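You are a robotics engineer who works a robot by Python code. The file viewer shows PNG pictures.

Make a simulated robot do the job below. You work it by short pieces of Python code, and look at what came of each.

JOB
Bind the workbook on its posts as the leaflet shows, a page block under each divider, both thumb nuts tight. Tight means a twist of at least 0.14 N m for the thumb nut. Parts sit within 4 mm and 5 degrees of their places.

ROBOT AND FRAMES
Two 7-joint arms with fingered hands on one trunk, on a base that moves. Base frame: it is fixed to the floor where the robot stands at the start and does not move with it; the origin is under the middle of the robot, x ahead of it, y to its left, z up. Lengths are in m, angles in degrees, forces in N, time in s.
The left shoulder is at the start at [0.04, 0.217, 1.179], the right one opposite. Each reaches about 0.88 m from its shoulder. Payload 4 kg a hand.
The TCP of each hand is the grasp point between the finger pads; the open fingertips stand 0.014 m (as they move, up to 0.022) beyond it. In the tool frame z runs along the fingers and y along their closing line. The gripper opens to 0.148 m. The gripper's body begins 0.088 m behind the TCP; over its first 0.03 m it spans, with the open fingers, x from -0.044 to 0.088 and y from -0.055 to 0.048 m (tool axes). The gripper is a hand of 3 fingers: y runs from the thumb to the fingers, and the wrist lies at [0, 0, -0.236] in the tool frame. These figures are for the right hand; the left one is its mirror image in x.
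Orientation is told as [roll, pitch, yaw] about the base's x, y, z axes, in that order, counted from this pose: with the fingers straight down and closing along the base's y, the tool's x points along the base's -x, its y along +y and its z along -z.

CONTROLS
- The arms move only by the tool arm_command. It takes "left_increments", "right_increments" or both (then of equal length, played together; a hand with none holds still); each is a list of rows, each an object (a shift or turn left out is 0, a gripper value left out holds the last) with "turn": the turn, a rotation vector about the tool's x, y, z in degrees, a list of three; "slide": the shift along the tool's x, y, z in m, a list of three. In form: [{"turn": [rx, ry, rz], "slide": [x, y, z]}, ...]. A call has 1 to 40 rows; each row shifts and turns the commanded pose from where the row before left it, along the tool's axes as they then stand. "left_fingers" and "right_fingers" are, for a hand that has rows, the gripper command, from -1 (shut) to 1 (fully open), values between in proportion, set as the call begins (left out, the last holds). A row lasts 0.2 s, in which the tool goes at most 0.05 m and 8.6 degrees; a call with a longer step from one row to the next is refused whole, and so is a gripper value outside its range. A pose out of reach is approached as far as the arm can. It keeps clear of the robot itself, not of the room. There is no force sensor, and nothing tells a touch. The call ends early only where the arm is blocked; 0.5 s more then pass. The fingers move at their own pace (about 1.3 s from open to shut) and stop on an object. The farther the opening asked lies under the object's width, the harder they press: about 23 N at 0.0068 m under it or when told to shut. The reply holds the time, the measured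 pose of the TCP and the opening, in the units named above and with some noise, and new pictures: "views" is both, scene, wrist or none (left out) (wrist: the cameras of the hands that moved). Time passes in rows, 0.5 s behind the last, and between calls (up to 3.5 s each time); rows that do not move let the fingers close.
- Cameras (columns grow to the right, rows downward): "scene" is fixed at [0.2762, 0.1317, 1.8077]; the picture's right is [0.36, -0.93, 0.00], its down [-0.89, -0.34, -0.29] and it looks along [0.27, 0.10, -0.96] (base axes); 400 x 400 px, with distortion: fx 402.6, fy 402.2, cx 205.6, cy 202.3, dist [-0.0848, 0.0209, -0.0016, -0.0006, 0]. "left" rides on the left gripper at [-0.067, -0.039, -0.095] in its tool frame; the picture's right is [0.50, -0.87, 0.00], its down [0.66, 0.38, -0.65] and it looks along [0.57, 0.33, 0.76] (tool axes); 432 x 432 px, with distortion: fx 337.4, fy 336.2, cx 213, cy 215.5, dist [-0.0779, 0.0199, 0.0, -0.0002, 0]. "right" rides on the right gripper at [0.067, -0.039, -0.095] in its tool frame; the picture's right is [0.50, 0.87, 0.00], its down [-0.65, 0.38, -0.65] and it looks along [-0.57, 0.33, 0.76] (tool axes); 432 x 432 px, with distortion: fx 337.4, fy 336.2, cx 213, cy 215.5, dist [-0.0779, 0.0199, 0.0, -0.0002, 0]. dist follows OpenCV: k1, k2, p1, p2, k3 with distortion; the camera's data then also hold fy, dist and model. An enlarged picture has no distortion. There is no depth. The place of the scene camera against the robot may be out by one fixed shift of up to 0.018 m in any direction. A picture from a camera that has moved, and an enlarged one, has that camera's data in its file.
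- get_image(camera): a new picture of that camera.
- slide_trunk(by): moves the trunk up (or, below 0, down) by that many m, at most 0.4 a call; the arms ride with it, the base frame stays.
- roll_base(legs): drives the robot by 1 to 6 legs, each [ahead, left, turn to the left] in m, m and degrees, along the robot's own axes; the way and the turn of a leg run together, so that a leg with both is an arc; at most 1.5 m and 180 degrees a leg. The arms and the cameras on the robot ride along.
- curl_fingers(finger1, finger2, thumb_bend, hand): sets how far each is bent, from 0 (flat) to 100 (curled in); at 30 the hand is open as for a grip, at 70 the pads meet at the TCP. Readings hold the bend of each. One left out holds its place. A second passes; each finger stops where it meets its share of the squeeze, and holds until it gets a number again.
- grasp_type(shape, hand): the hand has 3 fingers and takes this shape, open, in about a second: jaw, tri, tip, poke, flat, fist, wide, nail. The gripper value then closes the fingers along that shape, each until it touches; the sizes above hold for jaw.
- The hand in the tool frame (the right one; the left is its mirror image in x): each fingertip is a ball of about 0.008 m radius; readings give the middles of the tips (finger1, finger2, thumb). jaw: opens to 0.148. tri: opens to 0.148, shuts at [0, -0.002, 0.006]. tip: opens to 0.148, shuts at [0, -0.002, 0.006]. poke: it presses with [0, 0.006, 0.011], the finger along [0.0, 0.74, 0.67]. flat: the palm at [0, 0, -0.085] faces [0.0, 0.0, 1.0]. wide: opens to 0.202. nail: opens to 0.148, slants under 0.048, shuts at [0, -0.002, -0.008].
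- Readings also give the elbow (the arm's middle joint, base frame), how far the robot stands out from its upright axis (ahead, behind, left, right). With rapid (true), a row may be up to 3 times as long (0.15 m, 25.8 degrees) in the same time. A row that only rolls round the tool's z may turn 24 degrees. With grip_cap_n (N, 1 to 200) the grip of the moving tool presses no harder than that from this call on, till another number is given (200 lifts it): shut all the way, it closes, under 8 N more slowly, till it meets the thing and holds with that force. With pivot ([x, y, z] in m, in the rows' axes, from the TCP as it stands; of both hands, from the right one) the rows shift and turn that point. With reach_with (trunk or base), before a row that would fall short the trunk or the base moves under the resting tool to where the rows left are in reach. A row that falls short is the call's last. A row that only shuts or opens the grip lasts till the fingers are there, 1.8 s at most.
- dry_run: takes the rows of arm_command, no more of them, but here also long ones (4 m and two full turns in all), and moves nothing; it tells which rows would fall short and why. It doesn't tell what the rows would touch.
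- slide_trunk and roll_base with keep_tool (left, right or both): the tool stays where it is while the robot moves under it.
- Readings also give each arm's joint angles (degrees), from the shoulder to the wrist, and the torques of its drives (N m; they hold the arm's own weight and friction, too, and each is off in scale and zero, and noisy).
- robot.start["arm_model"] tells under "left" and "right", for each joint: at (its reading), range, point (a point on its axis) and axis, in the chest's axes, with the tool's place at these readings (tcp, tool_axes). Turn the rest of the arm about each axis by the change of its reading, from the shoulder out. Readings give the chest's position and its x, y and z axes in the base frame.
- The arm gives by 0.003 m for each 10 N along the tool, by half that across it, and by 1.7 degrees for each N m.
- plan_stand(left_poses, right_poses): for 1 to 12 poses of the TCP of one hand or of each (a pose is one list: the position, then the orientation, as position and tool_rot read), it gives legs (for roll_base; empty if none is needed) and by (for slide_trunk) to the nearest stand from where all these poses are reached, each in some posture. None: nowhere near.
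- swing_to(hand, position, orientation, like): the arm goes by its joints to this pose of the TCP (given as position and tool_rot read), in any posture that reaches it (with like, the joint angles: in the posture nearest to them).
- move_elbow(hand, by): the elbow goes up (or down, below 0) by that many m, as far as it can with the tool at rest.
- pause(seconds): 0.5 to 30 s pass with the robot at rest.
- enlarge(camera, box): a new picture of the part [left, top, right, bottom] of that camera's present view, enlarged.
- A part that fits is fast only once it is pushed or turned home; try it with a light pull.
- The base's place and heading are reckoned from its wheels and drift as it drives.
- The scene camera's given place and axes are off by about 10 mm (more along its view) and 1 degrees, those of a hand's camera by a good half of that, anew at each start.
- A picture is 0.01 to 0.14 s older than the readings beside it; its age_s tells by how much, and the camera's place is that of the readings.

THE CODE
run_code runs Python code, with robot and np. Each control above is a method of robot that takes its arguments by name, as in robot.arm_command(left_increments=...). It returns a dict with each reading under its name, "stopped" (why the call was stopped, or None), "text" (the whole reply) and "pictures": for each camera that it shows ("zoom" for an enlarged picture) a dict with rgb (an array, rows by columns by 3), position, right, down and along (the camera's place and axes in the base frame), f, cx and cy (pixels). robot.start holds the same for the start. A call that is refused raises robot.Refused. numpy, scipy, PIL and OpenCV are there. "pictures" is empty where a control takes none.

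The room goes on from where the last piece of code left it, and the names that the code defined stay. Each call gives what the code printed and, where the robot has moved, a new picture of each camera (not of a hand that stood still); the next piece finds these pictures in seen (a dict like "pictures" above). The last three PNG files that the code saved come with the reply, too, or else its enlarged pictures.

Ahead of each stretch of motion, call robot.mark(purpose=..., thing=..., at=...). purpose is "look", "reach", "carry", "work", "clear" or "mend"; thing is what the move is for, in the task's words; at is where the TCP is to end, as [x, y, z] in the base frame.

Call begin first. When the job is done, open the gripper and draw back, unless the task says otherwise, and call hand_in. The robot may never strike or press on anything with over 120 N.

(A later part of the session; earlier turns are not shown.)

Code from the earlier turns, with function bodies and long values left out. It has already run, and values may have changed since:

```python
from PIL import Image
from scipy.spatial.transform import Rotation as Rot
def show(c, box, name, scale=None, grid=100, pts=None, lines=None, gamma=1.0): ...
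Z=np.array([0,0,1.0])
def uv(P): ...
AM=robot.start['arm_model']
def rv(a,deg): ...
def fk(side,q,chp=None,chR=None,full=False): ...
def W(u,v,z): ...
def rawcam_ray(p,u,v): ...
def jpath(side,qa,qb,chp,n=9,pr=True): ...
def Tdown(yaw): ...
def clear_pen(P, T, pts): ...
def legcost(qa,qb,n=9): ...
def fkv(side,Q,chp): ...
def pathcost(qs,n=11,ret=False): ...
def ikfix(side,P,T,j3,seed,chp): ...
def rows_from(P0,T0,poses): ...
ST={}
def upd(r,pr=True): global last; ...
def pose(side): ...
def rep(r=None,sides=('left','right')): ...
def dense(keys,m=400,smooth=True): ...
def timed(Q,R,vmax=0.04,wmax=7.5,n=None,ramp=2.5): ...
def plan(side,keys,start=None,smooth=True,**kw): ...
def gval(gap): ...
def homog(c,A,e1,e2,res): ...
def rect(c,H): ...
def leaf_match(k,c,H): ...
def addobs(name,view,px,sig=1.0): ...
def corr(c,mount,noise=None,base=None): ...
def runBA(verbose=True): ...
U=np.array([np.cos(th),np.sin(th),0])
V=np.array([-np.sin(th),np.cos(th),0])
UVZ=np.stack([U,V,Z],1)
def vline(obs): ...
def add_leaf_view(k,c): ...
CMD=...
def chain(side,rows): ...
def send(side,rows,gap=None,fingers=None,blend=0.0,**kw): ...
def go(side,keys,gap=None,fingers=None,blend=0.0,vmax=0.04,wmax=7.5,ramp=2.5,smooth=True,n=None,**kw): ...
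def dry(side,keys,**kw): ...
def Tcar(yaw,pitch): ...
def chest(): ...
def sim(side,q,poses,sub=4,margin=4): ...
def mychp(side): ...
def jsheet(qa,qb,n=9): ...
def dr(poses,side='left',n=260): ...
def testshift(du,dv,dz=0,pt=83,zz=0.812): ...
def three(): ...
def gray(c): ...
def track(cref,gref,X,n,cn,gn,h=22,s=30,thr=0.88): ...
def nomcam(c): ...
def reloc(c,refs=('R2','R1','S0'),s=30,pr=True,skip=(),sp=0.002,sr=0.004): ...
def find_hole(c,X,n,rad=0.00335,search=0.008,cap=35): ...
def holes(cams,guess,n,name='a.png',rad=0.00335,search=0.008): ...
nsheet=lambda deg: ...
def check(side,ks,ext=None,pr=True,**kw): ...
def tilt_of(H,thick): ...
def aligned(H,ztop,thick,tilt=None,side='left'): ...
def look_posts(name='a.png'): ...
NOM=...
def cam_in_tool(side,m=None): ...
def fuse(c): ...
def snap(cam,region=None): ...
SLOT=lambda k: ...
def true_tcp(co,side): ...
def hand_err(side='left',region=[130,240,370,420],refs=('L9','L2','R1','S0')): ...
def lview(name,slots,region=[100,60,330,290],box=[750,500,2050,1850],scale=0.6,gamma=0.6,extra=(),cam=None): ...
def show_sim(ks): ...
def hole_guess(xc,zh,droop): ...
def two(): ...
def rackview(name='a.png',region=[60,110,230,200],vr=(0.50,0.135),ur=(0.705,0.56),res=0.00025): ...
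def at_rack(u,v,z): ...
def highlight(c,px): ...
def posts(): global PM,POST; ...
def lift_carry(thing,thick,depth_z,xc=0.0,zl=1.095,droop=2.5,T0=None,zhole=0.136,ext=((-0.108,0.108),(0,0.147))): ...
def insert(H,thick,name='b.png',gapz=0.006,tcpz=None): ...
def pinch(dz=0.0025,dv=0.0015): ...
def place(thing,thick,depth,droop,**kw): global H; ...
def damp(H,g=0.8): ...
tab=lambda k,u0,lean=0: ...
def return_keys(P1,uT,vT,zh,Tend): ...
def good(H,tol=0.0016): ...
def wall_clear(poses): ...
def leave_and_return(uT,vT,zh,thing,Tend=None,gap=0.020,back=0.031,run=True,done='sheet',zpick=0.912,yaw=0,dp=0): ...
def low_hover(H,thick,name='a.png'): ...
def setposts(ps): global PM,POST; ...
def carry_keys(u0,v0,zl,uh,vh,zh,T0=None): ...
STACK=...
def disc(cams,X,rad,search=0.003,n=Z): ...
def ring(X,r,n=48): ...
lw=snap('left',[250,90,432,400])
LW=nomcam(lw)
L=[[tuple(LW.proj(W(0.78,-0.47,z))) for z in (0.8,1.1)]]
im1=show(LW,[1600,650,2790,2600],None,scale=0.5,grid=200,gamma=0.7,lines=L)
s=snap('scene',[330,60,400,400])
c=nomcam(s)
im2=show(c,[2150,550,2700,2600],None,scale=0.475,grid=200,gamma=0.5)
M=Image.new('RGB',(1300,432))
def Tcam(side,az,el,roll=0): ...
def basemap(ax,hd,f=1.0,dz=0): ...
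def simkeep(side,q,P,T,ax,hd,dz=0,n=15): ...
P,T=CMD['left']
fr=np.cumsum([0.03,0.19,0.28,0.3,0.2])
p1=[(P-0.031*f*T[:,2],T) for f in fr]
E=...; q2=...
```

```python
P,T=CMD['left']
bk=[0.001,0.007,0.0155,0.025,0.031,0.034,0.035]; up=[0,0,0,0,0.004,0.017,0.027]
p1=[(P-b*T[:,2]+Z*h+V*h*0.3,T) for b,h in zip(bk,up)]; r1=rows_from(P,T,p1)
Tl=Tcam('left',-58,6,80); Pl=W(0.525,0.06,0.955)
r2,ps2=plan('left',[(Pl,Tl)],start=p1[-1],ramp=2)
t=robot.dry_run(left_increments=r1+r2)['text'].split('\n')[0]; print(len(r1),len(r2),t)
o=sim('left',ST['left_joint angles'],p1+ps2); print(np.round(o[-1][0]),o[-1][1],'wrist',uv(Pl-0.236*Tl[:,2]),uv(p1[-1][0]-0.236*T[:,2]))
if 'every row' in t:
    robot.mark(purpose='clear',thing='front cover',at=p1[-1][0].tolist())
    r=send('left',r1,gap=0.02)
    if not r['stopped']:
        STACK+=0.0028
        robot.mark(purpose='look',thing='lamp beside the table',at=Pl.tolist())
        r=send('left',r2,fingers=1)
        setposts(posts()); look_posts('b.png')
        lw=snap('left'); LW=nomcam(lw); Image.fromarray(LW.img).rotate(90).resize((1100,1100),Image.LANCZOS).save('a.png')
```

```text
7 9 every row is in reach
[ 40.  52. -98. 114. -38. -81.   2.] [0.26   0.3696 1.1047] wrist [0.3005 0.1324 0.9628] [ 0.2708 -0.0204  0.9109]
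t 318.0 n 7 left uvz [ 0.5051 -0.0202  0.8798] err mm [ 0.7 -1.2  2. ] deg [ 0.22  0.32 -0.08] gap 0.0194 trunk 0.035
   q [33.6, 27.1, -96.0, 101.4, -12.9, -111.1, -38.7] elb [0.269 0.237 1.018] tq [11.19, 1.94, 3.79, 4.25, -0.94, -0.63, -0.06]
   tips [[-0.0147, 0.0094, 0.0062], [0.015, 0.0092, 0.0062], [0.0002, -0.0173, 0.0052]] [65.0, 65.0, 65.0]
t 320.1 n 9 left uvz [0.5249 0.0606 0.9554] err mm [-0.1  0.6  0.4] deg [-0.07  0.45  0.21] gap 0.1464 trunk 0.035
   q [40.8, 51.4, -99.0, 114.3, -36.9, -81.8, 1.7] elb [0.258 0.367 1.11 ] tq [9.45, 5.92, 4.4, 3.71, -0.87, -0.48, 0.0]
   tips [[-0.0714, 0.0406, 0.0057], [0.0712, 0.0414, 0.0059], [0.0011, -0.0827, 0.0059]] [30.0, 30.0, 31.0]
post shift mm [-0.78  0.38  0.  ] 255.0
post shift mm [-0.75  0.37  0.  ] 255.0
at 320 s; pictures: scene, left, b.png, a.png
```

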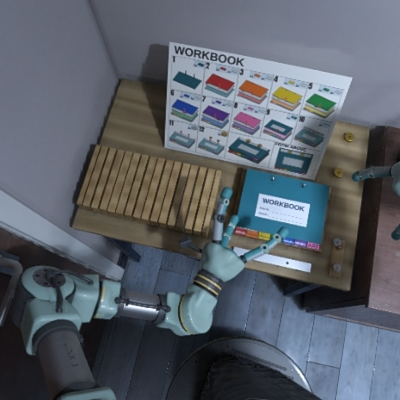

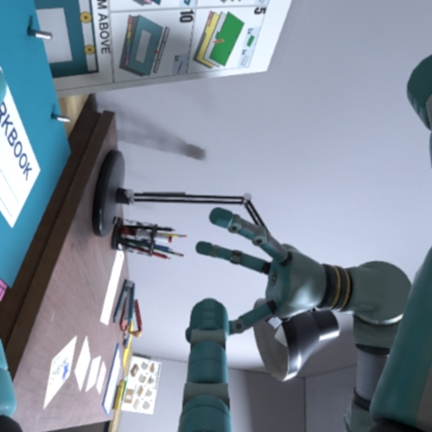

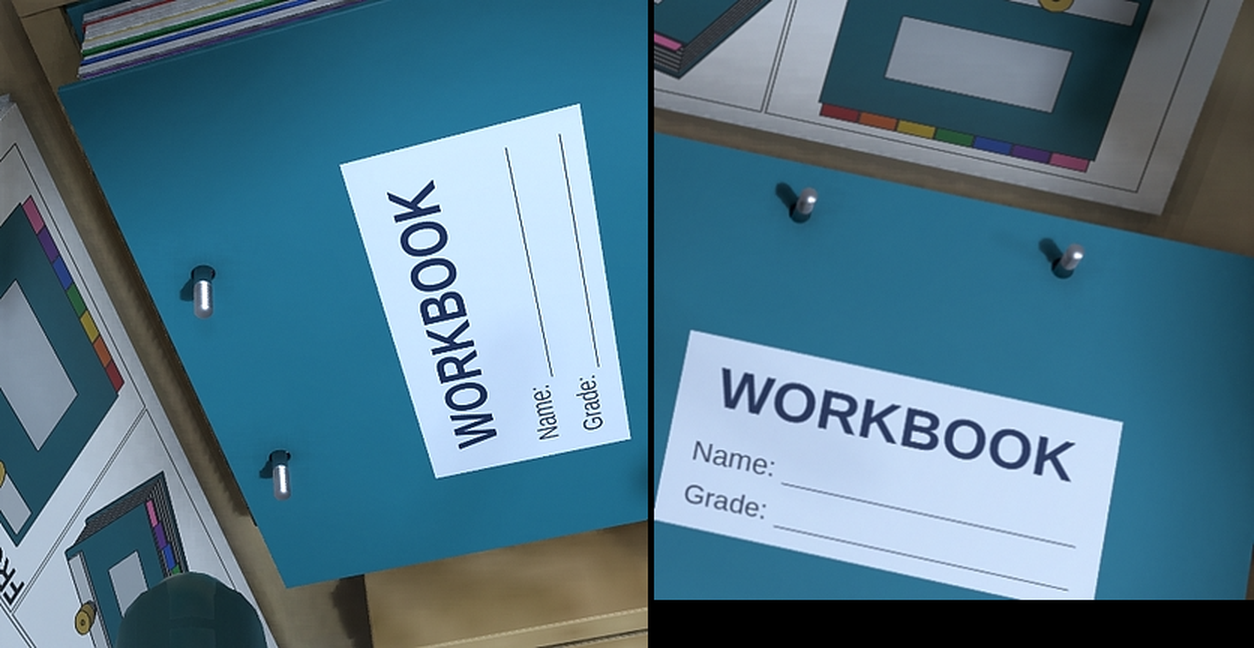

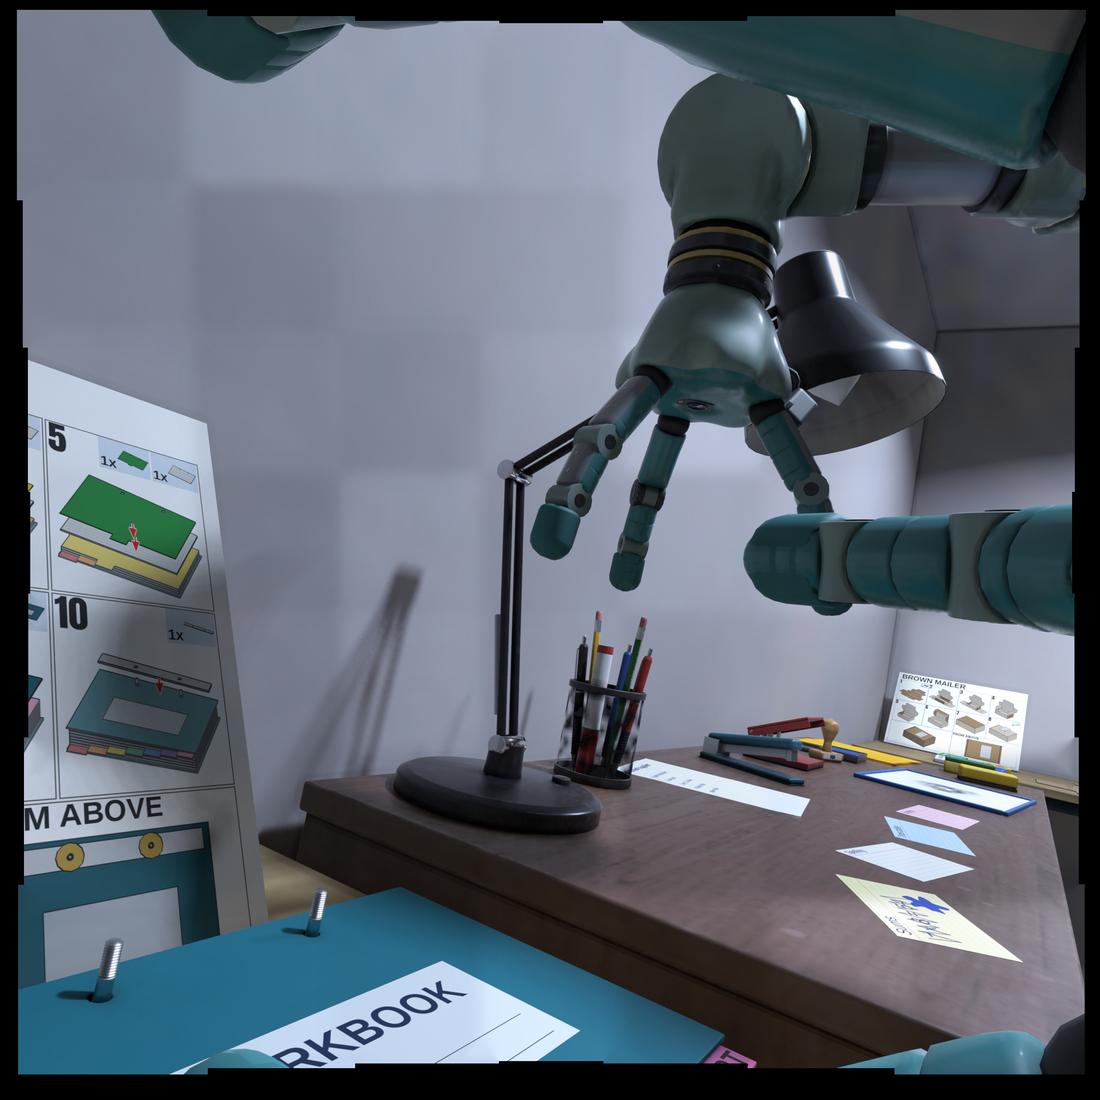

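```python
LW=reloc(lw,refs=('L9','L2','R1','S0','R3'))
LW0=LW
rp=lambda x,y:(2799-y*2800/1100,x*2800/1100)   # rotated 1100 px picture -> mosaic
print('cam',uv(LW.pos))
for nm,(x,y) in {'base L':(392,780),'base R':(602,818),'pivot':(505,755),'joint':(508,472),'shade':(847,395),'socket':(812,275),'cab corner':(302,782),'cab front':(1050,790)}.items():
    d=LW.ray(*rp(x,y)); dd=uv(d); print(nm,'az',np.degrees(np.arctan2(dd[1],dd[0])).round(1),'el',np.degrees(np.arcsin(dd[2])).round(1),[uv(LW.pos+d*s).round(3).tolist() for s in (0.55,0.65,0.75)])
for z in (0.79,0.80,0.81,0.82): print(z,uv(LW.onz(*rp(302,782),z)),uv(c.onz(2490,940,z)),uv(LW.onz(*rp(497,800),z)))
LAMP=[]
for d_ in np.arange(0.54,0.86,0.02):
    for (x,y),rr_ in (((847,395),0.118),((812,290),0.055),((700,365),0.03),((610,415),0.025),((508,472),0.025),((512,600),0.025)):
        if d_<0.6 and x<650: continue
        LAMP.append(list(uv(LW.pos+LW.ray(*rp(x,y))*d_))+[rr_*d_])
LAMP=np.array(LAMP)
def arm_clear(pts_uv,tcp_uv):
    """pts: joint points (7) in table axes -> clearance to lamp cone"""
    segs=[(pts_uv[1],pts_uv[3],0.055),(pts_uv[3],pts_uv[3],0.075),(pts_uv[3],pts_uv[5],0.05),(pts_uv[5],pts_uv[5],0.07),(pts_uv[5],tcp_uv,0.055)]
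    best=9
    for a,b,r_ in segs:
        X=a+np.linspace(0,1,9)[:,None]*(b-a)
        best=min(best,(np.linalg.norm(X[:,None]-LAMP[None,:,:3],axis=2)-LAMP[None,:,3]-r_).min())
    return best
cp,cR=chest(); P_,T_,pts,ax=fk('right',ST['right_joint angles'],chp=mychp('right'),chR=cR,full=True); print('now',arm_clear(pts@UVZ,uv(P_)))
```

```text
left reloc 32 inl 31 med px 0.26 shift uvz mm [-0.4 -1.5  1.7] deg [ 0.13 -0.09  0.2 ]
cam [0.4541 0.1617 0.9483]
base L az -49.5 el -12.4 [[0.803, -0.247, 0.83], [0.866, -0.321, 0.809], [0.929, -0.396, 0.787]]
base R az -64.6 el -12.3 [[0.685, -0.324, 0.831], [0.726, -0.412, 0.81], [0.768, -0.5, 0.788]]
pivot az -57.0 el -9.5 [[0.749, -0.293, 0.858], [0.803, -0.376, 0.841], [0.857, -0.459, 0.825]]
joint az -53.4 el 10.4 [[0.777, -0.272, 1.048], [0.835, -0.351, 1.066], [0.894, -0.43, 1.084]]
shade az -76.5 el 19.2 [[0.575, -0.343, 1.129], [0.597, -0.435, 1.162], [0.619, -0.527, 1.195]]
socket az -72.8 el 26.7 [[0.599, -0.308, 1.195], [0.625, -0.393, 1.24], [0.652, -0.479, 1.285]]
cab corner az -43.6 el -13.3 [[0.842, -0.207, 0.821], [0.912, -0.274, 0.798], [0.983, -0.341, 0.775]]
cab front az -91.4 el -4.0 [[0.441, -0.387, 0.91], [0.438, -0.486, 0.903], [0.436, -0.586, 0.896]]
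0.79 [ 0.9381 -0.2985  0.79  ] [ 0.9106 -0.2688  0.79  ] [ 0.8416 -0.4367  0.79  ]
0.8 [ 0.9076 -0.2694  0.8   ] [ 0.9044 -0.2653  0.8   ] [ 0.8171 -0.3989  0.8   ]
0.81 [ 0.877  -0.2404  0.81  ] [ 0.8982 -0.2617  0.81  ] [ 0.7926 -0.3611  0.81  ]
0.82 [ 0.8464 -0.2113  0.82  ] [ 0.892  -0.2581  0.82  ] [ 0.7682 -0.3233  0.82  ]
now -0.009703279642603035
at 320 s; pictures: none, as the robot has not moved
```

```python
LAMP=[]
for d_ in np.arange(0.59,0.82,0.02):
    for (x,y),rr_ in (((847,395),0.118),((812,290),0.055),((700,365),0.03),((610,415),0.025),((508,472),0.025),((512,600),0.025)):
        if d_<0.62 and x<650: continue
        LAMP.append(list(uv(LW0.pos+LW0.ray(*rp(x,y))*d_))+[rr_*d_])
LAMP=np.array(LAMP)
def Tz(az):
    """hand upright; az = table azimuth of the tool's y axis"""
    return Tdown(az-90+6.909)
def route(q,keys,ax=None,hd=0,dz=0,side='right',pr=True):
    cp,cR=chest(); cpp=mychp(side); out=[]
    f,g=basemap(ax,hd,1,dz) if ax is not None else ((lambda P,T:(P,T)),(lambda X:X))
    a0=uv(g(np.array(ST['robot x, y, heading'][:2]+[0])))
    P0,T0=fk(side,q,chp=cpp,chR=cR); prev=None
    for nm,p,az in keys:
        if prev is None: prev=(np.array(p),az); continue
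        n=int(max(np.linalg.norm(np.array(p)-prev[0])/0.04,abs(az-prev[1])/12,1))+1
        ps=[f(W(*(prev[0]+(np.array(p)-prev[0])*s)),Tz(prev[1]+(az-prev[1])*s)) for s in np.linspace(0,1,n+1)[1:]]
        o=sim(side,q,ps,sub=2); cl=9; body=9; low=9
        for qq,_ in o:
            P_,T_,pts,_=fk(side,qq,chp=cpp,chR=cR,full=True); X=np.array([g(x) for x in pts])@UVZ
            cl=min(cl,arm_clear(X,uv(g(P_)))); body=min(body,np.hypot(*(X[3,:2]-a0[:2])),np.hypot(*(X[5,:2]-a0[:2]))); low=min(low,X[3,2])
        q=o[-1][0]; err=np.linalg.norm(P_-ps[-1][0]); prev=(np.array(p),az)
        out.append((nm,q,X[3],cl,body,low,err))
        if pr: print('  %-8s'%nm,np.round(q),'elb',X[3].round(2),'lamp %.3f body %.2f low %.2f err %.4f'%(cl,body,low,err))
    return out
Ps=W(0.485,-0.025,0.88)
for j3 in (-130,-110,-90,-70,-50,-30):
    q,ok,e=ikfix('right',Ps,Tz(0),j3,[60,-5,j3,60,-100,100,-150],mychp('right')); print(j3,ok,np.round(q),e.round(3))
```

```text
-130 True [  89.  -16. -130.   65.  -89.   63. -128.] [ 0.375 -0.229  1.272]
-110 True [  78.  -10. -110.   65. -117.   82. -132.] [ 0.372 -0.26   1.217]
-90 True [  67.   -8.  -90.   65. -143.  101. -143.] [ 0.354 -0.268  1.158]
-70 False [  56.  -10.  -70.   65. -172.  118. -160.] [ 0.325 -0.254  1.106]
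-50 False [  45.  -16.  -50.   65. -203.  133. -182.] [ 0.289 -0.219  1.069]
-30 False [  37.  -25.  -30.   65. -306.  220. -275.] [ 0.252 -0.167  1.054]
at 320 s; pictures: none, as the robot has not moved
```

```python
def postures(p,az,ax,hd,dz=0,seed=[60,30,0,100,-110,100,0],j3s=(-140,-125,-110,-95,-80,-65,-50,-35,-20),side='right'):
    f,g=basemap(ax,hd,1,dz); cpp=mychp(side); P,T=f(W(*p),Tz(az)); res=[]
    for j3 in j3s:
        q,ok,e=ikfix(side,P,T,j3,seed,cpp); seed=q.copy(); q[6]=(q[6]+180)%360-180
        rg=np.array(AM[side]['range']); P_,T_,pts,_=fk(side,q,chp=cpp,full=True); X=np.array([g(x) for x in pts])@UVZ
        ok=np.linalg.norm(P_-P)<1e-3 and np.all(q[:6]>rg[:6,0]+2) and np.all(q[:6]<rg[:6,1]-2)
        res.append((j3,ok,q,X[3],arm_clear(X,uv(g(P_))),np.hypot(X[3,0]-ax[0],X[3,1]-ax[1])))
    return res
TG={'strip':(0.485,-0.025,0.781),'w2':(0.4957,-0.1934,0.781),'w1':(0.563,-0.187,0.762),'w2up':(0.52,-0.17,0.87),'pL':(0.6726,0.0125,0.84),'pR':(0.6726,-0.0675,0.84),'nut1':(0.7526,-0.163,0.776),'nut2':(0.8657,-0.1789,0.776)}
for ax,hd in (((0.16,-0.02),45),((0.14,0.0),55)):
    print('STAND',ax,hd)
    for nm,p in TG.items():
        rs=postures(p,0,ax,hd,seed=[90,30,-140,100,-90,60,0])
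        print(' %-6s'%nm,' | '.join('%d:%s'%(j3,('%.2f(j5 %d j7 %d)'%(cl,q[4],q[6])) if ok else '-') for j3,ok,q,e,cl,b in rs),'j4',round(rs[2][2][3]))
```

```text
STAND (0.16, -0.02) 45
 strip  -140:- | -125:- | -110:- | -95:- | -80:- | -65:- | -50:- | -35:- | -20:- j4 126
 w2     -140:- | -125:- | -110:- | -95:- | -80:- | -65:- | -50:- | -35:- | -20:- j4 131
 w1     -140:- | -125:-0.10(j5 -159 j7 -79) | -110:-0.09(j5 -158 j7 -86) | -95:-0.11(j5 -158 j7 -92) | -80:-0.12(j5 -158 j7 -97) | -65:-0.12(j5 -158 j7 -103) | -50:-0.10(j5 -159 j7 -109) | -35:-0.07(j5 -161 j7 -118) | -20:- j4 120
 w2up   -140:- | -125:- | -110:- | -95:- | -80:- | -65:- | -50:- | -35:- | -20:- j4 143
 pL     -140:0.10(j5 -116 j7 -87) | -125:0.06(j5 -123 j7 -94) | -110:0.03(j5 -130 j7 -101) | -95:0.01(j5 -137 j7 -108) | -80:-0.00(j5 -144 j7 -115) | -65:-0.01(j5 -152 j7 -124) | -50:- | -35:- | -20:- j4 104
 pR     -140:0.03(j5 -124 j7 -92) | -125:-0.01(j5 -128 j7 -99) | -110:-0.04(j5 -132 j7 -105) | -95:-0.06(j5 -137 j7 -111) | -80:-0.06(j5 -141 j7 -116) | -65:-0.08(j5 -146 j7 -122) | -50:-0.09(j5 -153 j7 -130) | -35:- | -20:- j4 110
 nut1   -140:-0.01(j5 -102 j7 -122) | -125:-0.04(j5 -109 j7 -125) | -110:-0.07(j5 -115 j7 -128) | -95:-0.08(j5 -120 j7 -132) | -80:-0.08(j5 -125 j7 -135) | -65:-0.11(j5 -131 j7 -140) | -50:-0.12(j5 -137 j7 -145) | -35:-0.10(j5 -145 j7 -152) | -20:-0.06(j5 -156 j7 -162) j4 87
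 nut2   -140:0.03(j5 -59 j7 -170) | -125:0.01(j5 -74 j7 -167) | -110:-0.00(j5 -88 j7 -165) | -95:-0.01(j5 -99 j7 -166) | -80:-0.02(j5 -110 j7 -168) | -65:-0.03(j5 -122 j7 -170) | -50:-0.03(j5 -133 j7 -174) | -35:-0.02(j5 -145 j7 -179) | -20:-0.01(j5 -159 j7 173) j4 50
STAND (0.14, 0.0) 55
 strip  -140:- | -125:- | -110:- | -95:- | -80:- | -65:- | -50:- | -35:- | -20:- j4 130
 w2     -140:- | -125:- | -110:- | -95:- | -80:- | -65:- | -50:- | -35:- | -20:- j4 130
 w1     -140:- | -125:- | -110:- | -95:- | -80:-0.08(j5 -161 j7 -80) | -65:-0.09(j5 -160 j7 -83) | -50:-0.09(j5 -159 j7 -87) | -35:-0.08(j5 -157 j7 -92) | -20:-0.09(j5 -156 j7 -101) j4 119
 w2up   -140:- | -125:- | -110:- | -95:- | -80:- | -65:- | -50:- | -35:- | -20:- j4 142
 pL     -140:0.10(j5 -123 j7 -89) | -125:0.06(j5 -127 j7 -95) | -110:0.04(j5 -130 j7 -100) | -95:0.02(j5 -134 j7 -105) | -80:0.01(j5 -138 j7 -110) | -65:0.00(j5 -142 j7 -115) | -50:-0.01(j5 -147 j7 -121) | -35:-0.02(j5 -155 j7 -130) | -20:- j4 109
 pR     -140:0.02(j5 -128 j7 -98) | -125:-0.00(j5 -129 j7 -102) | -110:-0.02(j5 -131 j7 -105) | -95:-0.03(j5 -133 j7 -108) | -80:-0.05(j5 -134 j7 -110) | -65:-0.06(j5 -136 j7 -113) | -50:-0.07(j5 -138 j7 -117) | -35:-0.07(j5 -142 j7 -122) | -20:-0.09(j5 -148 j7 -130) j4 113
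 nut1   -140:-0.00(j5 -98 j7 -127) | -125:-0.02(j5 -103 j7 -129) | -110:-0.04(j5 -106 j7 -131) | -95:-0.05(j5 -110 j7 -132) | -80:-0.06(j5 -112 j7 -134) | -65:-0.07(j5 -116 j7 -136) | -50:-0.08(j5 -119 j7 -138) | -35:-0.08(j5 -124 j7 -142) | -20:-0.10(j5 -131 j7 -147) j4 87
 nut2   -140:0.05(j5 -49 j7 -179) | -125:0.04(j5 -63 j7 -175) | -110:0.02(j5 -75 j7 -172) | -95:0.01(j5 -85 j7 -171) | -80:0.01(j5 -95 j7 -172) | -65:-0.00(j5 -105 j7 -172) | -50:-0.01(j5 -115 j7 -174) | -35:-0.01(j5 -126 j7 -177) | -20:-0.01(j5 -138 j7 177) j4 49
at 320 s; pictures: none, as the robot has not moved
```

```python
import itertools
def wristsol(side,P,T,j3,cpp,br):
    sg=1 if side=='right' else -1
    best=None
    for j5 in (-110,-30,60,140):
        seed=[80,30,j3,100,j5*sg,100*br*sg,0]
        q,ok,e=ikfix(side,P,T,j3,seed,cpp); q[4:]=(q[4:]+180)%360-180
        rg=np.array(AM[side]['range']); P_,T_=fk(side,q,chp=cpp)
        if np.linalg.norm(P_-P)<1e-3 and np.abs(T_-T).max()<0.01 and np.sign(q[5])==br*sg and np.all(q[:6]>rg[:6,0]+3) and np.all(q[:6]<rg[:6,1]-3): return q
    return None
def table(side,ax,hd,dz,names,j3s=(-140,-120,-100,-80,-60,-40),br=1):
    f,g=basemap(ax,hd,1,dz); cpp=mychp(side); print('STAND',side,ax,hd,dz,'branch',br)
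    for nm in names:
        P,T=f(W(*TG[nm]),Tz(0)); s=' %-6s'%nm
        for j3 in j3s:
            q=wristsol(side,P,T,j3,cpp,br)
            if q is None: s+=' | %d: -'%j3+' '*17; continue
            P_,T_,pts,_=fk(side,q,chp=cpp,full=True); X=np.array([g(x) for x in pts])@UVZ
            s+=' | %d: %5.2f (%.2f %5.2f %.2f)'%(j3,arm_clear(X,uv(g(P_))) if side=='right' else 0.527-0.075-X[3,1],*X[3]); j4=q[3]
        print(s,'j4',round(j4))
table('right',(0.17,-0.05),25,-0.28,list(TG))
table('right',(0.19,-0.03),12,-0.34,list(TG))
table('left',(0.17,-0.08),0,-0.12,list(TG)[:-1])
```

```text
STAND right (0.17, -0.05) 25 -0.28 branch 1
 strip  | -140:  0.10 (0.55 -0.16 1.25) | -120:  0.02 (0.61 -0.22 1.16) | -100:  0.02 (0.64 -0.25 1.07) | -80:  0.08 (0.64 -0.25 0.97) | -60: -                  | -40: -                  j4 137
 w2     | -140: -                  | -120: -                  | -100: -                  | -80: -                  | -60: -                  | -40: -                  j4 137
 w1     | -140: -0.12 (0.57 -0.43 1.14) | -120: -0.06 (0.57 -0.45 1.08) | -100: -0.01 (0.57 -0.46 1.03) | -80:  0.04 (0.57 -0.47 0.98) | -60:  0.07 (0.56 -0.46 0.93) | -40: -                  j4 139
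 w2up   | -140: -                  | -120: -                  | -100: -                  | -80: -                  | -60: -                  | -40: -                  j4 139
 pL     | -140:  0.04 (0.58 -0.20 1.22) | -120: -0.01 (0.61 -0.25 1.16) | -100: -0.01 (0.64 -0.26 1.10) | -80:  0.03 (0.64 -0.26 1.03) | -60: -                  | -40: -                  j4 97
 pR     | -140: -0.04 (0.58 -0.29 1.22) | -120: -0.09 (0.61 -0.33 1.15) | -100: -0.07 (0.62 -0.34 1.09) | -80: -0.01 (0.63 -0.34 1.03) | -60:  0.05 (0.63 -0.32 0.96) | -40: -                  j4 107
 nut1   | -140: -0.12 (0.60 -0.36 1.14) | -120: -0.09 (0.61 -0.39 1.09) | -100: -0.04 (0.61 -0.40 1.04) | -80:  0.01 (0.61 -0.40 0.99) | -60:  0.06 (0.60 -0.39 0.94) | -40: -                  j4 95
 nut2   | -140: -0.04 (0.63 -0.30 1.10) | -120: -0.04 (0.63 -0.32 1.07) | -100: -0.02 (0.63 -0.33 1.03) | -80:  0.02 (0.63 -0.33 1.00) | -60:  0.05 (0.63 -0.32 0.96) | -40: -                  j4 59
STAND right (0.19, -0.03) 12 -0.34 branch 1
 strip  | -140:  0.16 (0.43 -0.14 1.26) | -120:  0.02 (0.53 -0.24 1.20) | -100: -0.03 (0.59 -0.27 1.09) | -80:  0.05 (0.62 -0.27 0.98) | -60: -                  | -40: -                  j4 132
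 w2     | -140: -                  | -120: -                  | -100: -                  | -80: -                  | -60: -                  | -40: -                  j4 132
 w1     | -140: -0.07 (0.51 -0.41 1.16) | -120: -0.05 (0.53 -0.45 1.09) | -100:  0.00 (0.54 -0.46 1.02) | -80:  0.05 (0.54 -0.46 0.96) | -60:  0.09 (0.55 -0.45 0.89) | -40: -                  j4 134
 w2up   | -140:  0.04 (0.42 -0.39 1.25) | -120: -0.02 (0.47 -0.43 1.19) | -100: -0.05 (0.51 -0.45 1.12) | -80: -0.04 (0.54 -0.45 1.06) | -60:  0.00 (0.57 -0.42 1.00) | -40: -                  j4 134
 pL     | -140:  0.07 (0.52 -0.18 1.20) | -120:  0.01 (0.56 -0.23 1.15) | -100: -0.01 (0.59 -0.26 1.09) | -80:  0.04 (0.61 -0.25 1.02) | -60: -                  | -40: -                  j4 88
 pR     | -140:  0.01 (0.52 -0.26 1.21) | -120: -0.07 (0.56 -0.31 1.15) | -100: -0.07 (0.58 -0.33 1.08) | -80: -0.01 (0.60 -0.33 1.01) | -60: -                  | -40: -                  j4 98
 nut1   | -140: -0.09 (0.56 -0.33 1.13) | -120: -0.08 (0.57 -0.37 1.08) | -100: -0.02 (0.58 -0.39 1.02) | -80:  0.03 (0.59 -0.38 0.96) | -60: -                  | -40: -                  j4 87
 nut2   | -140: -0.00 (0.60 -0.27 1.06) | -120:  0.00 (0.61 -0.28 1.03) | -100:  0.02 (0.61 -0.29 1.00) | -80:  0.05 (0.61 -0.29 0.97) | -60: -                  | -40: -                  j4 44
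STAND left (0.17, -0.08) 0 -0.12 branch 1
 strip  | -140:  0.31 (0.60  0.14 1.21) | -120:  0.24 (0.59  0.21 1.12) | -100:  0.21 (0.56  0.24 1.04) | -80:  0.20 (0.51  0.25 0.97) | -60: -                  | -40: -                  j4 130
 w2     | -140:  0.50 (0.55 -0.05 1.25) | -120:  0.42 (0.59  0.03 1.15) | -100:  0.38 (0.58  0.07 1.05) | -80:  0.37 (0.53  0.08 0.96) | -60: -                  | -40: -                  j4 105
 w1     | -140:  0.46 (0.58 -0.01 1.21) | -120:  0.40 (0.59  0.05 1.14) | -100:  0.37 (0.58  0.09 1.05) | -80:  0.36 (0.54  0.09 0.98) | -60:  0.39 (0.48  0.07 0.91) | -40: -                  j4 93
 w2up   | -140:  0.47 (0.53 -0.02 1.34) | -120:  0.40 (0.59  0.06 1.26) | -100:  0.36 (0.60  0.09 1.15) | -80:  0.36 (0.58  0.10 1.04) | -60: -                  | -40: -                  j4 111
 pL     | -140:  0.25 (0.59  0.20 1.27) | -120:  0.21 (0.58  0.25 1.20) | -100:  0.19 (0.58  0.27 1.14) | -80:  0.18 (0.56  0.27 1.07) | -60:  0.20 (0.54  0.25 1.01) | -40: -                  j4 101
 pR     | -140:  0.33 (0.59  0.12 1.27) | -120:  0.28 (0.60  0.17 1.20) | -100:  0.26 (0.60  0.19 1.14) | -80:  0.26 (0.58  0.20 1.07) | -60:  0.28 (0.56  0.18 1.00) | -40: -                  j4 94
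 nut1   | -140:  0.44 (0.58  0.01 1.15) | -120:  0.42 (0.59  0.03 1.12) | -100:  0.41 (0.58  0.05 1.09) | -80:  0.41 (0.57  0.05 1.05) | -60:  0.42 (0.56  0.04 1.02) | -40:  0.44 (0.54  0.01 1.00) j4 47
at 320 s; pictures: none, as the robot has not moved
```

```python
LEAFC=np.array([[u,v,z] for (u,z) in zip(np.linspace(0.7155,0.868,12),np.linspace(0.76,1.026,12)) for v in np.linspace(-0.105,0.315,15)])
def leaf_clear(X,tcp):
    segs=[(X[3],X[3],0.075),(X[3],X[5],0.05),(X[5],X[5]+(tcp-X[5])*0.6,0.05)]; best=9
    for a,b,r_ in segs:
        Y=a+np.linspace(0,1,12)[:,None]*(b-a); best=min(best,(np.linalg.norm(Y[:,None]-LEAFC[None],axis=2)-r_).min())
    return best
def route(q,keys,ax=None,hd=0,dz=0,side='left',pr=True):
    cp,cR=chest(); cpp=mychp(side); out=[]
    f,g=basemap(ax,hd,1,dz) if ax is not None else ((lambda P,T:(P,T)),(lambda X:X))
    a0=uv(g(np.array(ST['robot x, y, heading'][:2]+[0]))); prev=None
    for nm,p,az in keys:
        if prev is None: prev=(np.array(p),az); continue
        n=int(max(np.linalg.norm(np.array(p)-prev[0])/0.04,abs(az-prev[1])/12,1))+1
        ps=[f(W(*(prev[0]+(np.array(p)-prev[0])*s)),Tz(prev[1]+(az-prev[1])*s)) for s in np.linspace(0,1,n+1)[1:]]
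        o=sim(side,q,ps,sub=2); cl=9; body=9; lf=9; mv=-9
        for qq,_ in o:
            P_,T_,pts,_=fk(side,qq,chp=cpp,chR=cR,full=True); X=np.array([g(x) for x in pts])@UVZ
            cl=min(cl,arm_clear(X,uv(g(P_)))); body=min(body,np.hypot(*(X[3,:2]-a0[:2])),np.hypot(*(X[5,:2]-a0[:2]))); lf=min(lf,leaf_clear(X,uv(g(P_)))); mv=max(mv,X[3,1])
        q=o[-1][0]; err=np.linalg.norm(P_-ps[-1][0]); prev=(np.array(p),az)
        out.append((nm,q))
        if pr: print('  %-8s'%nm,np.round(q),'elb',X[3].round(2),'lamp %.2f leaf %.3f body %.2f maxv %.2f err %.4f'%(cl,lf,body,mv,err))
    return out
P,T=CMD['left']
ks=[(W(0.51,0.03,0.95),rv(V,50)@rv(Z,-35)@T),(W(0.49,-0.005,0.92),Tz(-290)),(W(0.485,-0.02,0.86),Tz(-360))]
for ks in (ks,[(W(0.485,-0.02,0.86),Tz(-360))],[(W(0.50,0.01,0.93),Tz(-260)),(W(0.485,-0.02,0.86),Tz(-360))]):
    rows,ps=plan('left',ks,start=CMD['left']); o=sim('left',ST['left_joint angles'],ps); print(len(rows))
    for (q,e),(P_,T_) in list(zip(o,ps))[::4]+[(o[-1],ps[-1])]: print('   ',np.round(q),e.round(3),'wrist',uv(P_-0.236*T_[:,2]).round(3),'z',uv(T_[:,2]).round(2))
```

```text
39
    [  42.   52. -100.  115.  -37.  -80.    2.] [0.263 0.372 1.109] wrist [0.301 0.135 0.967] z [ 0.95 -0.32 -0.05]
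    [  56.   60. -106.  120.  -32.  -47.    2.] [0.272 0.405 1.176] wrist [0.337 0.177 1.029] z [ 0.77 -0.56 -0.32]
    [  64.   63. -102.  109.  -39.    0.    5.] [0.278 0.412 1.207] wrist [0.414 0.215 1.063] z [ 0.41 -0.78 -0.48]
    [  72.   58. -106.  101.  -52.   26.   -9.] [0.311 0.391 1.224] wrist [0.471 0.209 1.087] z [ 0.14 -0.79 -0.59]
    [  82.   50. -112.   96.  -65.   42.  -24.] [0.35  0.356 1.25 ] wrist [0.513 0.171 1.117] z [-0.05 -0.67 -0.74]
    [  89.   41. -119.   94.  -77.   52.  -36.] [0.386 0.309 1.281] wrist [0.53  0.113 1.144] z [-0.15 -0.45 -0.88]
    [  96.   31. -127.   97.  -90.   56.  -43.] [0.413 0.252 1.313] wrist [0.519 0.045 1.158] z [-0.11 -0.19 -0.97]
    [ 100.   22. -134.  100. -102.   57.  -50.] [0.428 0.196 1.336] wrist [ 0.489 -0.006  1.154] z [ 0.  0. -1.]
    [  98.   19. -137.   99. -102.   53.  -76.] [0.431 0.181 1.325] wrist [ 0.487 -0.013  1.132] z [ 0.  0. -1.]
    [  95.   16. -139.   96. -102.   49. -103.] [0.435 0.163 1.308] wrist [ 0.485 -0.019  1.102] z [ 0.  0. -1.]
    [  95.   16. -140.   95. -101.   48. -109.] [0.435 0.16  1.304] wrist [ 0.485 -0.02   1.096] z [ 0.  0. -1.]
25
    [ 40.  51. -98. 114. -36. -83.   2.] [0.262 0.367 1.102] wrist [0.299 0.128 0.963] z [ 0.96 -0.29 -0.04]
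    [  29.   40.  -82.  117.  -17. -101.    8.] [0.243 0.315 1.037] wrist [0.285 0.046 0.975] z [ 0.99  0.   -0.15]
    [  19.   24.  -62.  115.   -1. -117.   14.] [0.211 0.233 0.978] wrist [ 0.3   -0.03   1.008] z [ 0.89  0.27 -0.36]
    [  14.    6.  -42.  111.    8. -128.   21.] [0.185 0.132 0.95 ] wrist [ 0.343 -0.076  1.049] z [ 0.68  0.4  -0.61]
    [  15.  -10.  -21.  105.   13. -136.   28.] [0.179 0.035 0.96 ] wrist [ 0.4   -0.085  1.084] z [ 0.41  0.38 -0.83]
    [  21.  -19.   -4.   99.   28. -147.   47.] [ 0.204 -0.013  0.986] wrist [ 0.455 -0.056  1.101] z [ 0.15  0.2  -0.97]
    [  24.  -19.    5.   95.   48. -160.   70.] [ 0.225 -0.011  0.995] wrist [ 0.485 -0.02   1.096] z [-0. -0. -1.]
    [  24.  -19.    5.   95.   48. -160.   70.] [ 0.225 -0.011  0.995] wrist [ 0.485 -0.02   1.096] z [-0. -0. -1.]
33
    [  42.   52. -100.  114.  -37.  -80.    1.] [0.264 0.372 1.109] wrist [0.301 0.135 0.966] z [ 0.95 -0.32 -0.05]
    [  61.   59. -113.  120.  -31.  -56.  -24.] [0.286 0.397 1.182] wrist [0.331 0.171 1.025] z [ 0.8  -0.52 -0.3 ]
    [  90.   54. -136.  121.   -8.  -34.  -55.] [0.335 0.377 1.275] wrist [0.383 0.17  1.093] z [ 0.55 -0.57 -0.61]
    [ 103.   41. -143.  115.   51.  -25. -118.] [0.381 0.313 1.342] wrist [0.442 0.124 1.145] z [ 0.28 -0.43 -0.86]
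    [ 106.   25. -143.  104.  104.  -41. -165.] [0.417 0.221 1.369] wrist [0.489 0.042 1.167] z [ 0.05 -0.12 -0.99]
    [  54.   29.  -62.  100.  106. -128. -168.] [0.363 0.247 1.114] wrist [0.497 0.003 1.158] z [ 0.  0. -1.]
    [  37.   16.  -37.  100.  116. -168. -180.] [0.316 0.183 1.032] wrist [ 0.492 -0.006  1.139] z [ 0.  0. -1.]
    [  32.   11.  -30.   98.  123. -186. -200.] [0.291 0.152 1.007] wrist [ 0.488 -0.014  1.115] z [ 0.  0. -1.]
    [  30.    8.  -28.   95.  132. -200. -211.] [0.277 0.137 0.996] wrist [ 0.485 -0.02   1.096] z [ 0.  0. -1.]
    [  30.    8.  -28.   95.  132. -200. -211.] [0.277 0.137 0.996] wrist [ 0.485 -0.02   1.096] z [ 0.  0. -1.]
at 320 s; pictures: none, as the robot has not moved
```

```python
P,T=CMD['left']
def slerp(Ta,Tb,f): return Rot.from_rotvec(f*Rot.from_matrix(Tb@Ta.T).as_rotvec()).as_matrix()@Ta
opts={'A':[(W(0.485,-0.02,0.86),Tz(-120))],
      'B':[(W(0.505,0.03,0.93),slerp(T,Tz(-120),0.8)),(W(0.49,0.0,0.895),Tz(-70)),(W(0.485,-0.02,0.86),Tz(0))],
      'C':[(W(0.505,0.03,0.93),slerp(T,Tz(-80),0.6)),(W(0.485,-0.02,0.86),Tz(0))]}
QS={}
for k,ks in opts.items():
    rows,ps=plan('left',ks,start=CMD['left']); o=sim('left',ST['left_joint angles'],ps); print(k,len(rows)); QS[k]=o[-1][0]
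    for (q,e),(P_,T_) in list(zip(o,ps))[::5]+[(o[-1],ps[-1])]: print('   ',np.round(q),e.round(3),'wrist',uv(P_-0.236*T_[:,2]).round(3),'z',uv(T_[:,2]).round(2))
for k,az in (('A',-120),('B',0)):
    print(k)
    o=route(QS[k],[('',(0.485,-0.02,0.86),az),('strip',(0.485,-0.025,0.781),az),('up',(0.485,-0.025,0.87),az),('fwd',(0.62,-0.025,0.89),az)])
    for ax,hd,dz in (((0.185,-0.085),-35,0),):
        q2,E=simkeep('left',o[-1][1],W(0.62,-0.025,0.89),Tz(az),ax,hd,dz); print('  base',np.round(q2),E[-1])
        route(q2,[('',(0.62,-0.025,0.89),az),('posts',(0.679,-0.028,0.835),az),('up',(0.66,-0.04,0.87),az),('w2up',(0.51,-0.18,0.86),-60),('w2',TG['w2'],-60),('up',(0.51,-0.18,0.87),-60),('pL',TG['pL'],-60),('w1up',(0.57,-0.18,0.86),-34),('w1',TG['w1'],-34),('up',(0.57,-0.18,0.86),-34),('pR',TG['pR'],-34),('n2up',(0.84,-0.19,0.86),-8),('nut2',TG['nut2'],-8),('n2up',(0.84,-0.19,0.86),-8),('pL',TG['pL'],40),('turn',TG['pL'],-200),('back',TG['pL'],40)],ax,hd,dz)
```

```text
A 15
    [ 41.  51. -99. 115. -35. -82.   1.] [0.263 0.369 1.105] wrist [0.3   0.129 0.967] z [ 0.95 -0.3  -0.06]
    [ 45.  45. -88. 126.  19. -94. -13.] [0.296 0.335 1.101] wrist [0.319 0.061 1.054] z [ 0.81 -0.13 -0.57]
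    [  54.   35.  -80.  112.   72. -105.  -11.] [0.351 0.274 1.115] wrist [0.414 0.002 1.103] z [ 0.34 -0.02 -0.94]
    [  58.   28.  -79.   95.   95. -106.  -15.] [0.373 0.234 1.123] wrist [ 0.485 -0.02   1.096] z [ 0. -0. -1.]
B 30
    [ 41.  52. -99. 115. -35. -81.   1.] [0.263 0.37  1.106] wrist [0.3   0.13  0.968] z [ 0.95 -0.3  -0.06]
    [ 48.  49. -88. 129.  22. -94. -13.] [0.297 0.353 1.124] wrist [0.324 0.079 1.08 ] z [ 0.81 -0.14 -0.57]
    [  62.   41.  -81.  118.   79. -105.  -11.] [0.357 0.307 1.161] wrist [0.423 0.036 1.152] z [ 0.35 -0.02 -0.94]
    [  64.   34.  -83.  106.   94. -108.   19.] [0.378 0.269 1.162] wrist [0.464 0.004 1.144] z [ 0.13  0.03 -0.99]
    [  64.   31.  -83.   98.   99. -104.   48.] [0.383 0.252 1.156] wrist [ 0.489 -0.005  1.124] z [ 0.  0. -1.]
    [  63.   30.  -86.   96.   97. -101.   85.] [0.384 0.241 1.149] wrist [ 0.486 -0.016  1.106] z [ 0.  0. -1.]
    [ 62.  29. -86.  95.  95. -99. 104.] [0.384 0.236 1.145] wrist [ 0.485 -0.02   1.096] z [ 0.  0. -1.]
C 26
    [ 41.  51. -99. 115. -35. -82.   1.] [0.262 0.369 1.104] wrist [0.299 0.129 0.967] z [ 0.95 -0.29 -0.05]
    [  37.   43.  -80.  128.   14. -104.   -3.] [0.272 0.329 1.071] wrist [0.305 0.052 1.054] z [ 0.88 -0.04 -0.47]
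    [  34.   29.  -56.  123.   61. -136.   17.] [0.287 0.253 1.032] wrist [0.369 0.001 1.119] z [ 0.57  0.11 -0.81]
    [  34.   19.  -49.  112.   85. -160.   65.] [0.296 0.195 1.018] wrist [ 0.41  -0.038  1.121] z [ 0.36  0.2  -0.91]
    [  38.   17.  -47.  101.   95. -154.   96.] [0.312 0.183 1.029] wrist [ 0.458 -0.04   1.113] z [ 0.13  0.14 -0.98]
    [  35.   15.  -40.   95.   93. -145.  108.] [0.301 0.175 1.018] wrist [ 0.485 -0.02   1.096] z [-0. -0. -1.]
    [  35.   15.  -40.   95.   93. -145.  108.] [0.301 0.175 1.018] wrist [ 0.485 -0.02   1.096] z [-0. -0. -1.]
A
  strip    [ 50.  24. -78.  84.  84. -97. -25.] elb [0.35 0.21 1.08] lamp 0.24 leaf 0.208 body 0.46 maxv 0.22 err 0.0010
  up       [  58.   28.  -79.   96.   96. -107.  -13.] elb [0.38 0.23 1.13] lamp 0.23 leaf 0.222 body 0.47 maxv 0.23 err 0.0010
  fwd      [  65.   15.  -71.   57.   97. -104.  -42.] elb [0.41 0.15 1.16] lamp 0.22 leaf 0.145 body 0.47 maxv 0.22 err 0.0009
  base [ 42.  73. -75. 134.  86. -92.  11.] [0.6601 0.2401 1.2045]
  posts    [ 39.  70. -74. 116.  83. -82.  -5.] elb [0.66 0.23 1.18] lamp 0.22 leaf 0.067 body 0.46 maxv 0.24 err 0.0010
  up       [ 43.  70. -74. 123.  87. -89.   3.] elb [0.66 0.22 1.19] lamp 0.21 leaf 0.083 body 0.48 maxv 0.23 err 0.0010
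  w2up     [  48.   39.  -84.  129.   89. -114.  107.] elb [0.67 0.05 1.1 ] lamp 0.08 leaf 0.121 body 0.34 maxv 0.20 err 0.0010
  w2       [  38.   34.  -84.  117.   75. -106.   97.] elb [0.63 0.05 1.05] lamp 0.08 leaf 0.136 body 0.33 maxv 0.05 err 0.0010
  up       [  49.   39.  -84.  130.   91. -116.  109.] elb [0.67 0.05 1.1 ] lamp 0.08 leaf 0.134 body 0.33 maxv 0.05 err 0.0010
  pL       [ 34.  76. -72. 119.  81. -77.  52.] elb [0.65 0.26 1.21] lamp 0.10 leaf 0.075 body 0.35 maxv 0.26 err 0.0010
  w1up     [  48.   44.  -78.  123.   90. -110.  119.] elb [0.68 0.08 1.11] lamp 0.07 leaf 0.091 body 0.40 maxv 0.24 err 0.0010
  w1       [ 37.  39. -78. 108.  74. -98. 106.] elb [0.64 0.07 1.06] lamp 0.07 leaf 0.136 body 0.39 maxv 0.08 err 0.0010
  up       [  48.   44.  -78.  123.   91. -110.  119.] elb [0.68 0.08 1.11] lamp 0.07 leaf 0.135 body 0.39 maxv 0.08 err 0.0010
  pR       [ 39.  64. -69. 116.  86. -91.  87.] elb [0.66 0.2  1.16] lamp 0.09 leaf 0.075 body 0.42 maxv 0.20 err 0.0010
  n2up     [ 57.  41. -65.  67.  97. -98.  86.] elb [0.7  0.04 1.15] lamp 0.06 leaf 0.006 body 0.52 maxv 0.18 err 0.0010
  nut2     [ 53.  32. -63.  42.  89. -84.  65.] elb [ 0.67 -0.    1.11] lamp 0.06 leaf 0.006 body 0.50 maxv 0.03 err 0.0010
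  n2up     [ 56.  41. -65.  67.  97. -98.  86.] elb [0.7  0.04 1.15] lamp 0.06 leaf 0.017 body 0.51 maxv 0.04 err 0.0010
  pL       [ 31.  76. -69. 119.  81. -78. 152.] elb [0.65 0.26 1.2 ] lamp 0.09 leaf -0.010 body 0.50 maxv 0.26 err 0.0010
  turn     [ 37.  76. -76. 119.  80. -76. -88.] elb [0.65 0.26 1.21] lamp 0.27 leaf 0.075 body 0.50 maxv 0.26 err 0.0010
  back     [ 31.  76. -69. 119.  81. -78. 152.] elb [0.65 0.26 1.2 ] lamp 0.27 leaf 0.075 body 0.50 maxv 0.26 err 0.0010
B
  strip    [ 54.  25. -86.  83.  85. -91.  96.] elb [0.36 0.21 1.1 ] lamp 0.24 leaf 0.208 body 0.47 maxv 0.22 err 0.0010
  up       [  63.   28.  -86.   96.   97. -100.  106.] elb [0.39 0.23 1.15] lamp 0.23 leaf 0.222 body 0.48 maxv 0.23 err 0.0010
  fwd      [ 68.  16. -79.  57. 101. -99.  78.] elb [0.41 0.16 1.17] lamp 0.22 leaf 0.145 body 0.48 maxv 0.22 err 0.0009
  base [ 50.  74. -85. 134.  84. -88. 132.] [0.6669 0.2349 1.2168]
  posts    [ 47.  70. -85. 116.  82. -78. 116.] elb [0.67 0.22 1.2 ] lamp 0.22 leaf 0.067 body 0.46 maxv 0.23 err 0.0010
  up       [ 51.  71. -84. 123.  86. -85. 123.] elb [0.67 0.22 1.21] lamp 0.21 leaf 0.083 body 0.48 maxv 0.22 err 0.0010
  w2up     [  56.   39.  -94.  129.   87. -106.  108.] elb [0.68 0.04 1.13] lamp 0.08 leaf 0.121 body 0.34 maxv 0.20 err 0.0010
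  w2       [ 46.  34. -94. 117.  74. -99. 100.] elb [0.65 0.03 1.08] lamp 0.08 leaf 0.134 body 0.33 maxv 0.03 err 0.0010
  up       [  57.   39.  -94.  130.   89. -107.  109.] elb [0.69 0.03 1.13] lamp 0.08 leaf 0.134 body 0.33 maxv 0.03 err 0.0010
  pL       [ 46.  76. -86. 119.  80. -73.  53.] elb [0.66 0.25 1.22] lamp 0.10 leaf 0.075 body 0.35 maxv 0.25 err 0.0010
  w1up     [  56.   45.  -89.  123.   88. -101.  119.] elb [0.69 0.07 1.14] lamp 0.07 leaf 0.091 body 0.40 maxv 0.23 err 0.0010
  w1       [ 45.  39. -89. 108.  74. -91. 109.] elb [0.66 0.06 1.08] lamp 0.07 leaf 0.134 body 0.39 maxv 0.06 err 0.0010
  up       [  56.   45.  -89.  123.   88. -101.  119.] elb [0.69 0.07 1.14] lamp 0.07 leaf 0.134 body 0.39 maxv 0.07 err 0.0010
  pR       [ 49.  65. -83. 116.  84. -84.  87.] elb [0.68 0.19 1.18] lamp 0.09 leaf 0.075 body 0.42 maxv 0.19 err 0.0010
  n2up     [ 63.  43. -78.  67. 101. -90.  85.] elb [0.71 0.04 1.17] lamp 0.06 leaf 0.006 body 0.52 maxv 0.17 err 0.0010
  nut2     [ 57.  33. -75.  42.  97. -79.  65.] elb [ 0.68 -0.    1.13] lamp 0.06 leaf 0.006 body 0.50 maxv 0.03 err 0.0010
  n2up     [ 63.  43. -78.  67. 101. -91.  85.] elb [0.71 0.04 1.17] lamp 0.06 leaf 0.017 body 0.52 maxv 0.04 err 0.0010
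  pL       [ 44.  76. -84. 119.  80. -74. 153.] elb [0.66 0.25 1.22] lamp 0.09 leaf -0.010 body 0.50 maxv 0.25 err 0.0010
  turn     [ 50.  76. -92. 119.  79. -72. -87.] elb [0.66 0.25 1.22] lamp 0.27 leaf 0.075 body 0.50 maxv 0.25 err 0.0010
  back     [ 44.  76. -84. 119.  80. -74. 153.] elb [0.66 0.25 1.22] lamp 0.27 leaf 0.075 body 0.50 maxv 0.25 err 0.0010
at 320 s; pictures: none, as the robot has not moved
```

```python
def send2(rl,rr,lf=None,rf=None):
    a={'left_increments':rl,'right_increments':rr}
    if lf is not None: a['left_fingers']=lf
    if rf is not None: a['right_fingers']=rf
    r=robot.arm_command(**a); upd(r,False)
    for side,rows in (('left',rl),('right',rr)):
        Pc,Tc=chain(side,rows); Pm,Tm=pose(side)
        CMD[side]=(Pm,Tm) if r['stopped'] else (Pc,Tc)
        print(side,'uvz',uv(Pm),'err',np.round(uv(Pm-Pc)*1e3,1),np.round(np.degrees(uv(Rot.from_matrix(Tm@Tc.T).as_rotvec())),2),'q',ST[side+'_joint angles'],'elb',uv(ST[side+'_elbow']),'gap',ST[side+'_finger_gap'])
    if r['stopped']: print('STOPPED',r['text'][:500])
    return r
TR=Tcam('right',42,-38); PR=W(0.34,-0.42,1.10)-TR@NOM['right'][0]
P,T=CMD['right']
kr=[(W(0.49,-0.255,1.005),slerp(T,TR,0.45)),(PR,TR)]
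kl=[(W(0.4849,-0.024,0.842),Tz(-120))]
rl,pl=plan('left',kl,start=CMD['left']); n=len(rl); rr_,pr_=plan('right',kr,start=CMD['right'],n=n)
print(n,robot.dry_run(left_increments=rl,right_increments=rr_)['text'][:300])
o=sim('right',ST['right_joint angles'],pr_); cpp=mychp('right')
for (q,e),(P_,T_),(Pl_,Tl_) in zip(o,pr_,pl):
    _,_,pts,_=fk('right',q,chp=cpp,chR=chest()[1],full=True); X=pts@UVZ; camp=uv(P_+T_@np.array([0.075,-0.043,-0.105]))
    print(np.round(q),e.round(2),'lamp %.3f cam %.3f'%(arm_clear(X,uv(P_)),(np.linalg.norm(LAMP[:,:3]-camp,axis=1)-LAMP[:,3]-0.025).min()),'hands %.2f'%np.linalg.norm(P_-Pl_),'step %.3f'%np.linalg.norm(P_-P)); P=P_
q2,E=simkeep('right',o[-1][0],PR,TR,(0.185,-0.085),-35); print(np.round(q2),E[::5],E[-1])
# strip size from the scene and right cameras
rr=snap('right'); RW=reloc(rr,refs=('R3','R2','R1','S0'))
ss=snap('scene',[215,225,330,290]); SW=nomcam(ss)
def rect(c,u0,u1,v0,v1,z): return [tuple(c.proj(W(*p,z))) for p in ((u0,v0),(u1,v0),(u1,v1),(u0,v1),(u0,v0))]
q=RW.proj(W(0.4786,-0.04,0.7767)); show(RW,[q[0]-250,q[1]-560,q[0]+250,q[1]+560],'b.png',scale=1.1,grid=100,gamma=0.7,lines=[rect(RW,0.4666,0.4906,-0.133,0.077,0.7767)])
q=SW.proj(W(0.4786,-0.028,0.7767)); show(SW,[q[0]-290,q[1]-150,q[0]+290,q[1]+130],'a.png',scale=2.6,grid=100,gamma=0.7,lines=[rect(SW,0.4666,0.4906,-0.133,0.077,0.7767)])
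```

```text
15 every row is in reach
left fingertips at the last pose, as now bent (base frame): [[0.404, 0.024, 0.838], [0.534, -0.032, 0.837], [0.517, 0.109, 0.837]]
right fingertips at the last pose, as now bent (base frame): [[0.369, -0.285, 1.009], [0.502, -0.241, 1.033], [0.476, -0.379, 1.008]]
[  88.    6. -103.   48. -111.   94.   54.] [ 0.38 -0.36  1.28] lamp 0.014 cam -0.013 hands 0.31 step 0.004
[  88.    9. -102.   55. -112.   93.   60.] [ 0.38 -0.38  1.28] lamp 0.011 cam -0.014 hands 0.30 step 0.013
[  88.   14. -101.   65. -114.   92.   68.] [ 0.37 -0.41  1.28] lamp 0.011 cam -0.011 hands 0.29 step 0.022
[  89.   17. -101.   74. -115.   92.   76.] [ 0.36 -0.43  1.28] lamp 0.014 cam -0.001 hands 0.29 step 0.022
[  89.   21. -100.   82. -117.   91.   82.] [ 0.35 -0.45  1.28] lamp 0.016 cam 0.013 hands 0.29 step 0.022
[  89.   24.  -99.   89. -119.   91.   89.] [ 0.34 -0.47  1.28] lamp 0.019 cam 0.030 hands 0.29 step 0.022
[  88.   28.  -99.   96. -120.   91.   94.] [ 0.33 -0.49  1.28] lamp 0.024 cam 0.049 hands 0.29 step 0.022
[  88.   31.  -98.  102. -122.   91.  100.] [ 0.32 -0.51  1.28] lamp 0.032 cam 0.070 hands 0.30 step 0.022
[  88.   35.  -97.  108. -123.   91.  105.] [ 0.31 -0.53  1.28] lamp 0.038 cam 0.089 hands 0.31 step 0.022
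[  87.   39.  -97.  112. -125.   90.  109.] [ 0.29 -0.55  1.28] lamp 0.042 cam 0.106 hands 0.32 step 0.022
[  87.   43.  -96.  116. -125.   90.  111.] [ 0.27 -0.57  1.28] lamp 0.047 cam 0.122 hands 0.34 step 0.022
[  87.   47.  -96.  119. -126.   90.  113.] [ 0.25 -0.59  1.28] lamp 0.053 cam 0.137 hands 0.35 step 0.022
[  87.   52.  -95.  121. -126.   89.  114.] [ 0.23 -0.6   1.28] lamp 0.060 cam 0.152 hands 0.37 step 0.022
[  87.   54.  -95.  122. -126.   88.  114.] [ 0.22 -0.61  1.28] lamp 0.064 cam 0.161 hands 0.38 step 0.013
[  87.   55.  -95.  122. -125.   88.  114.] [ 0.22 -0.61  1.28] lamp 0.065 cam 0.164 hands 0.39 step 0.004
[  87.   30.  -96.  132. -127.   90.  112.] [[ 0.2179 -0.6157  1.2814]
 [ 0.2224 -0.619   1.2789]
 [ 0.2197 -0.6173  1.2774]] [ 0.2121 -0.612   1.2772]
right reloc 85 inl 85 med px 0.21 shift uvz mm [-0.  -0.8 -0.1] deg [ 0.02  0.04 -0.08]
at 320 s; pictures: scene, b.png, a.png
```

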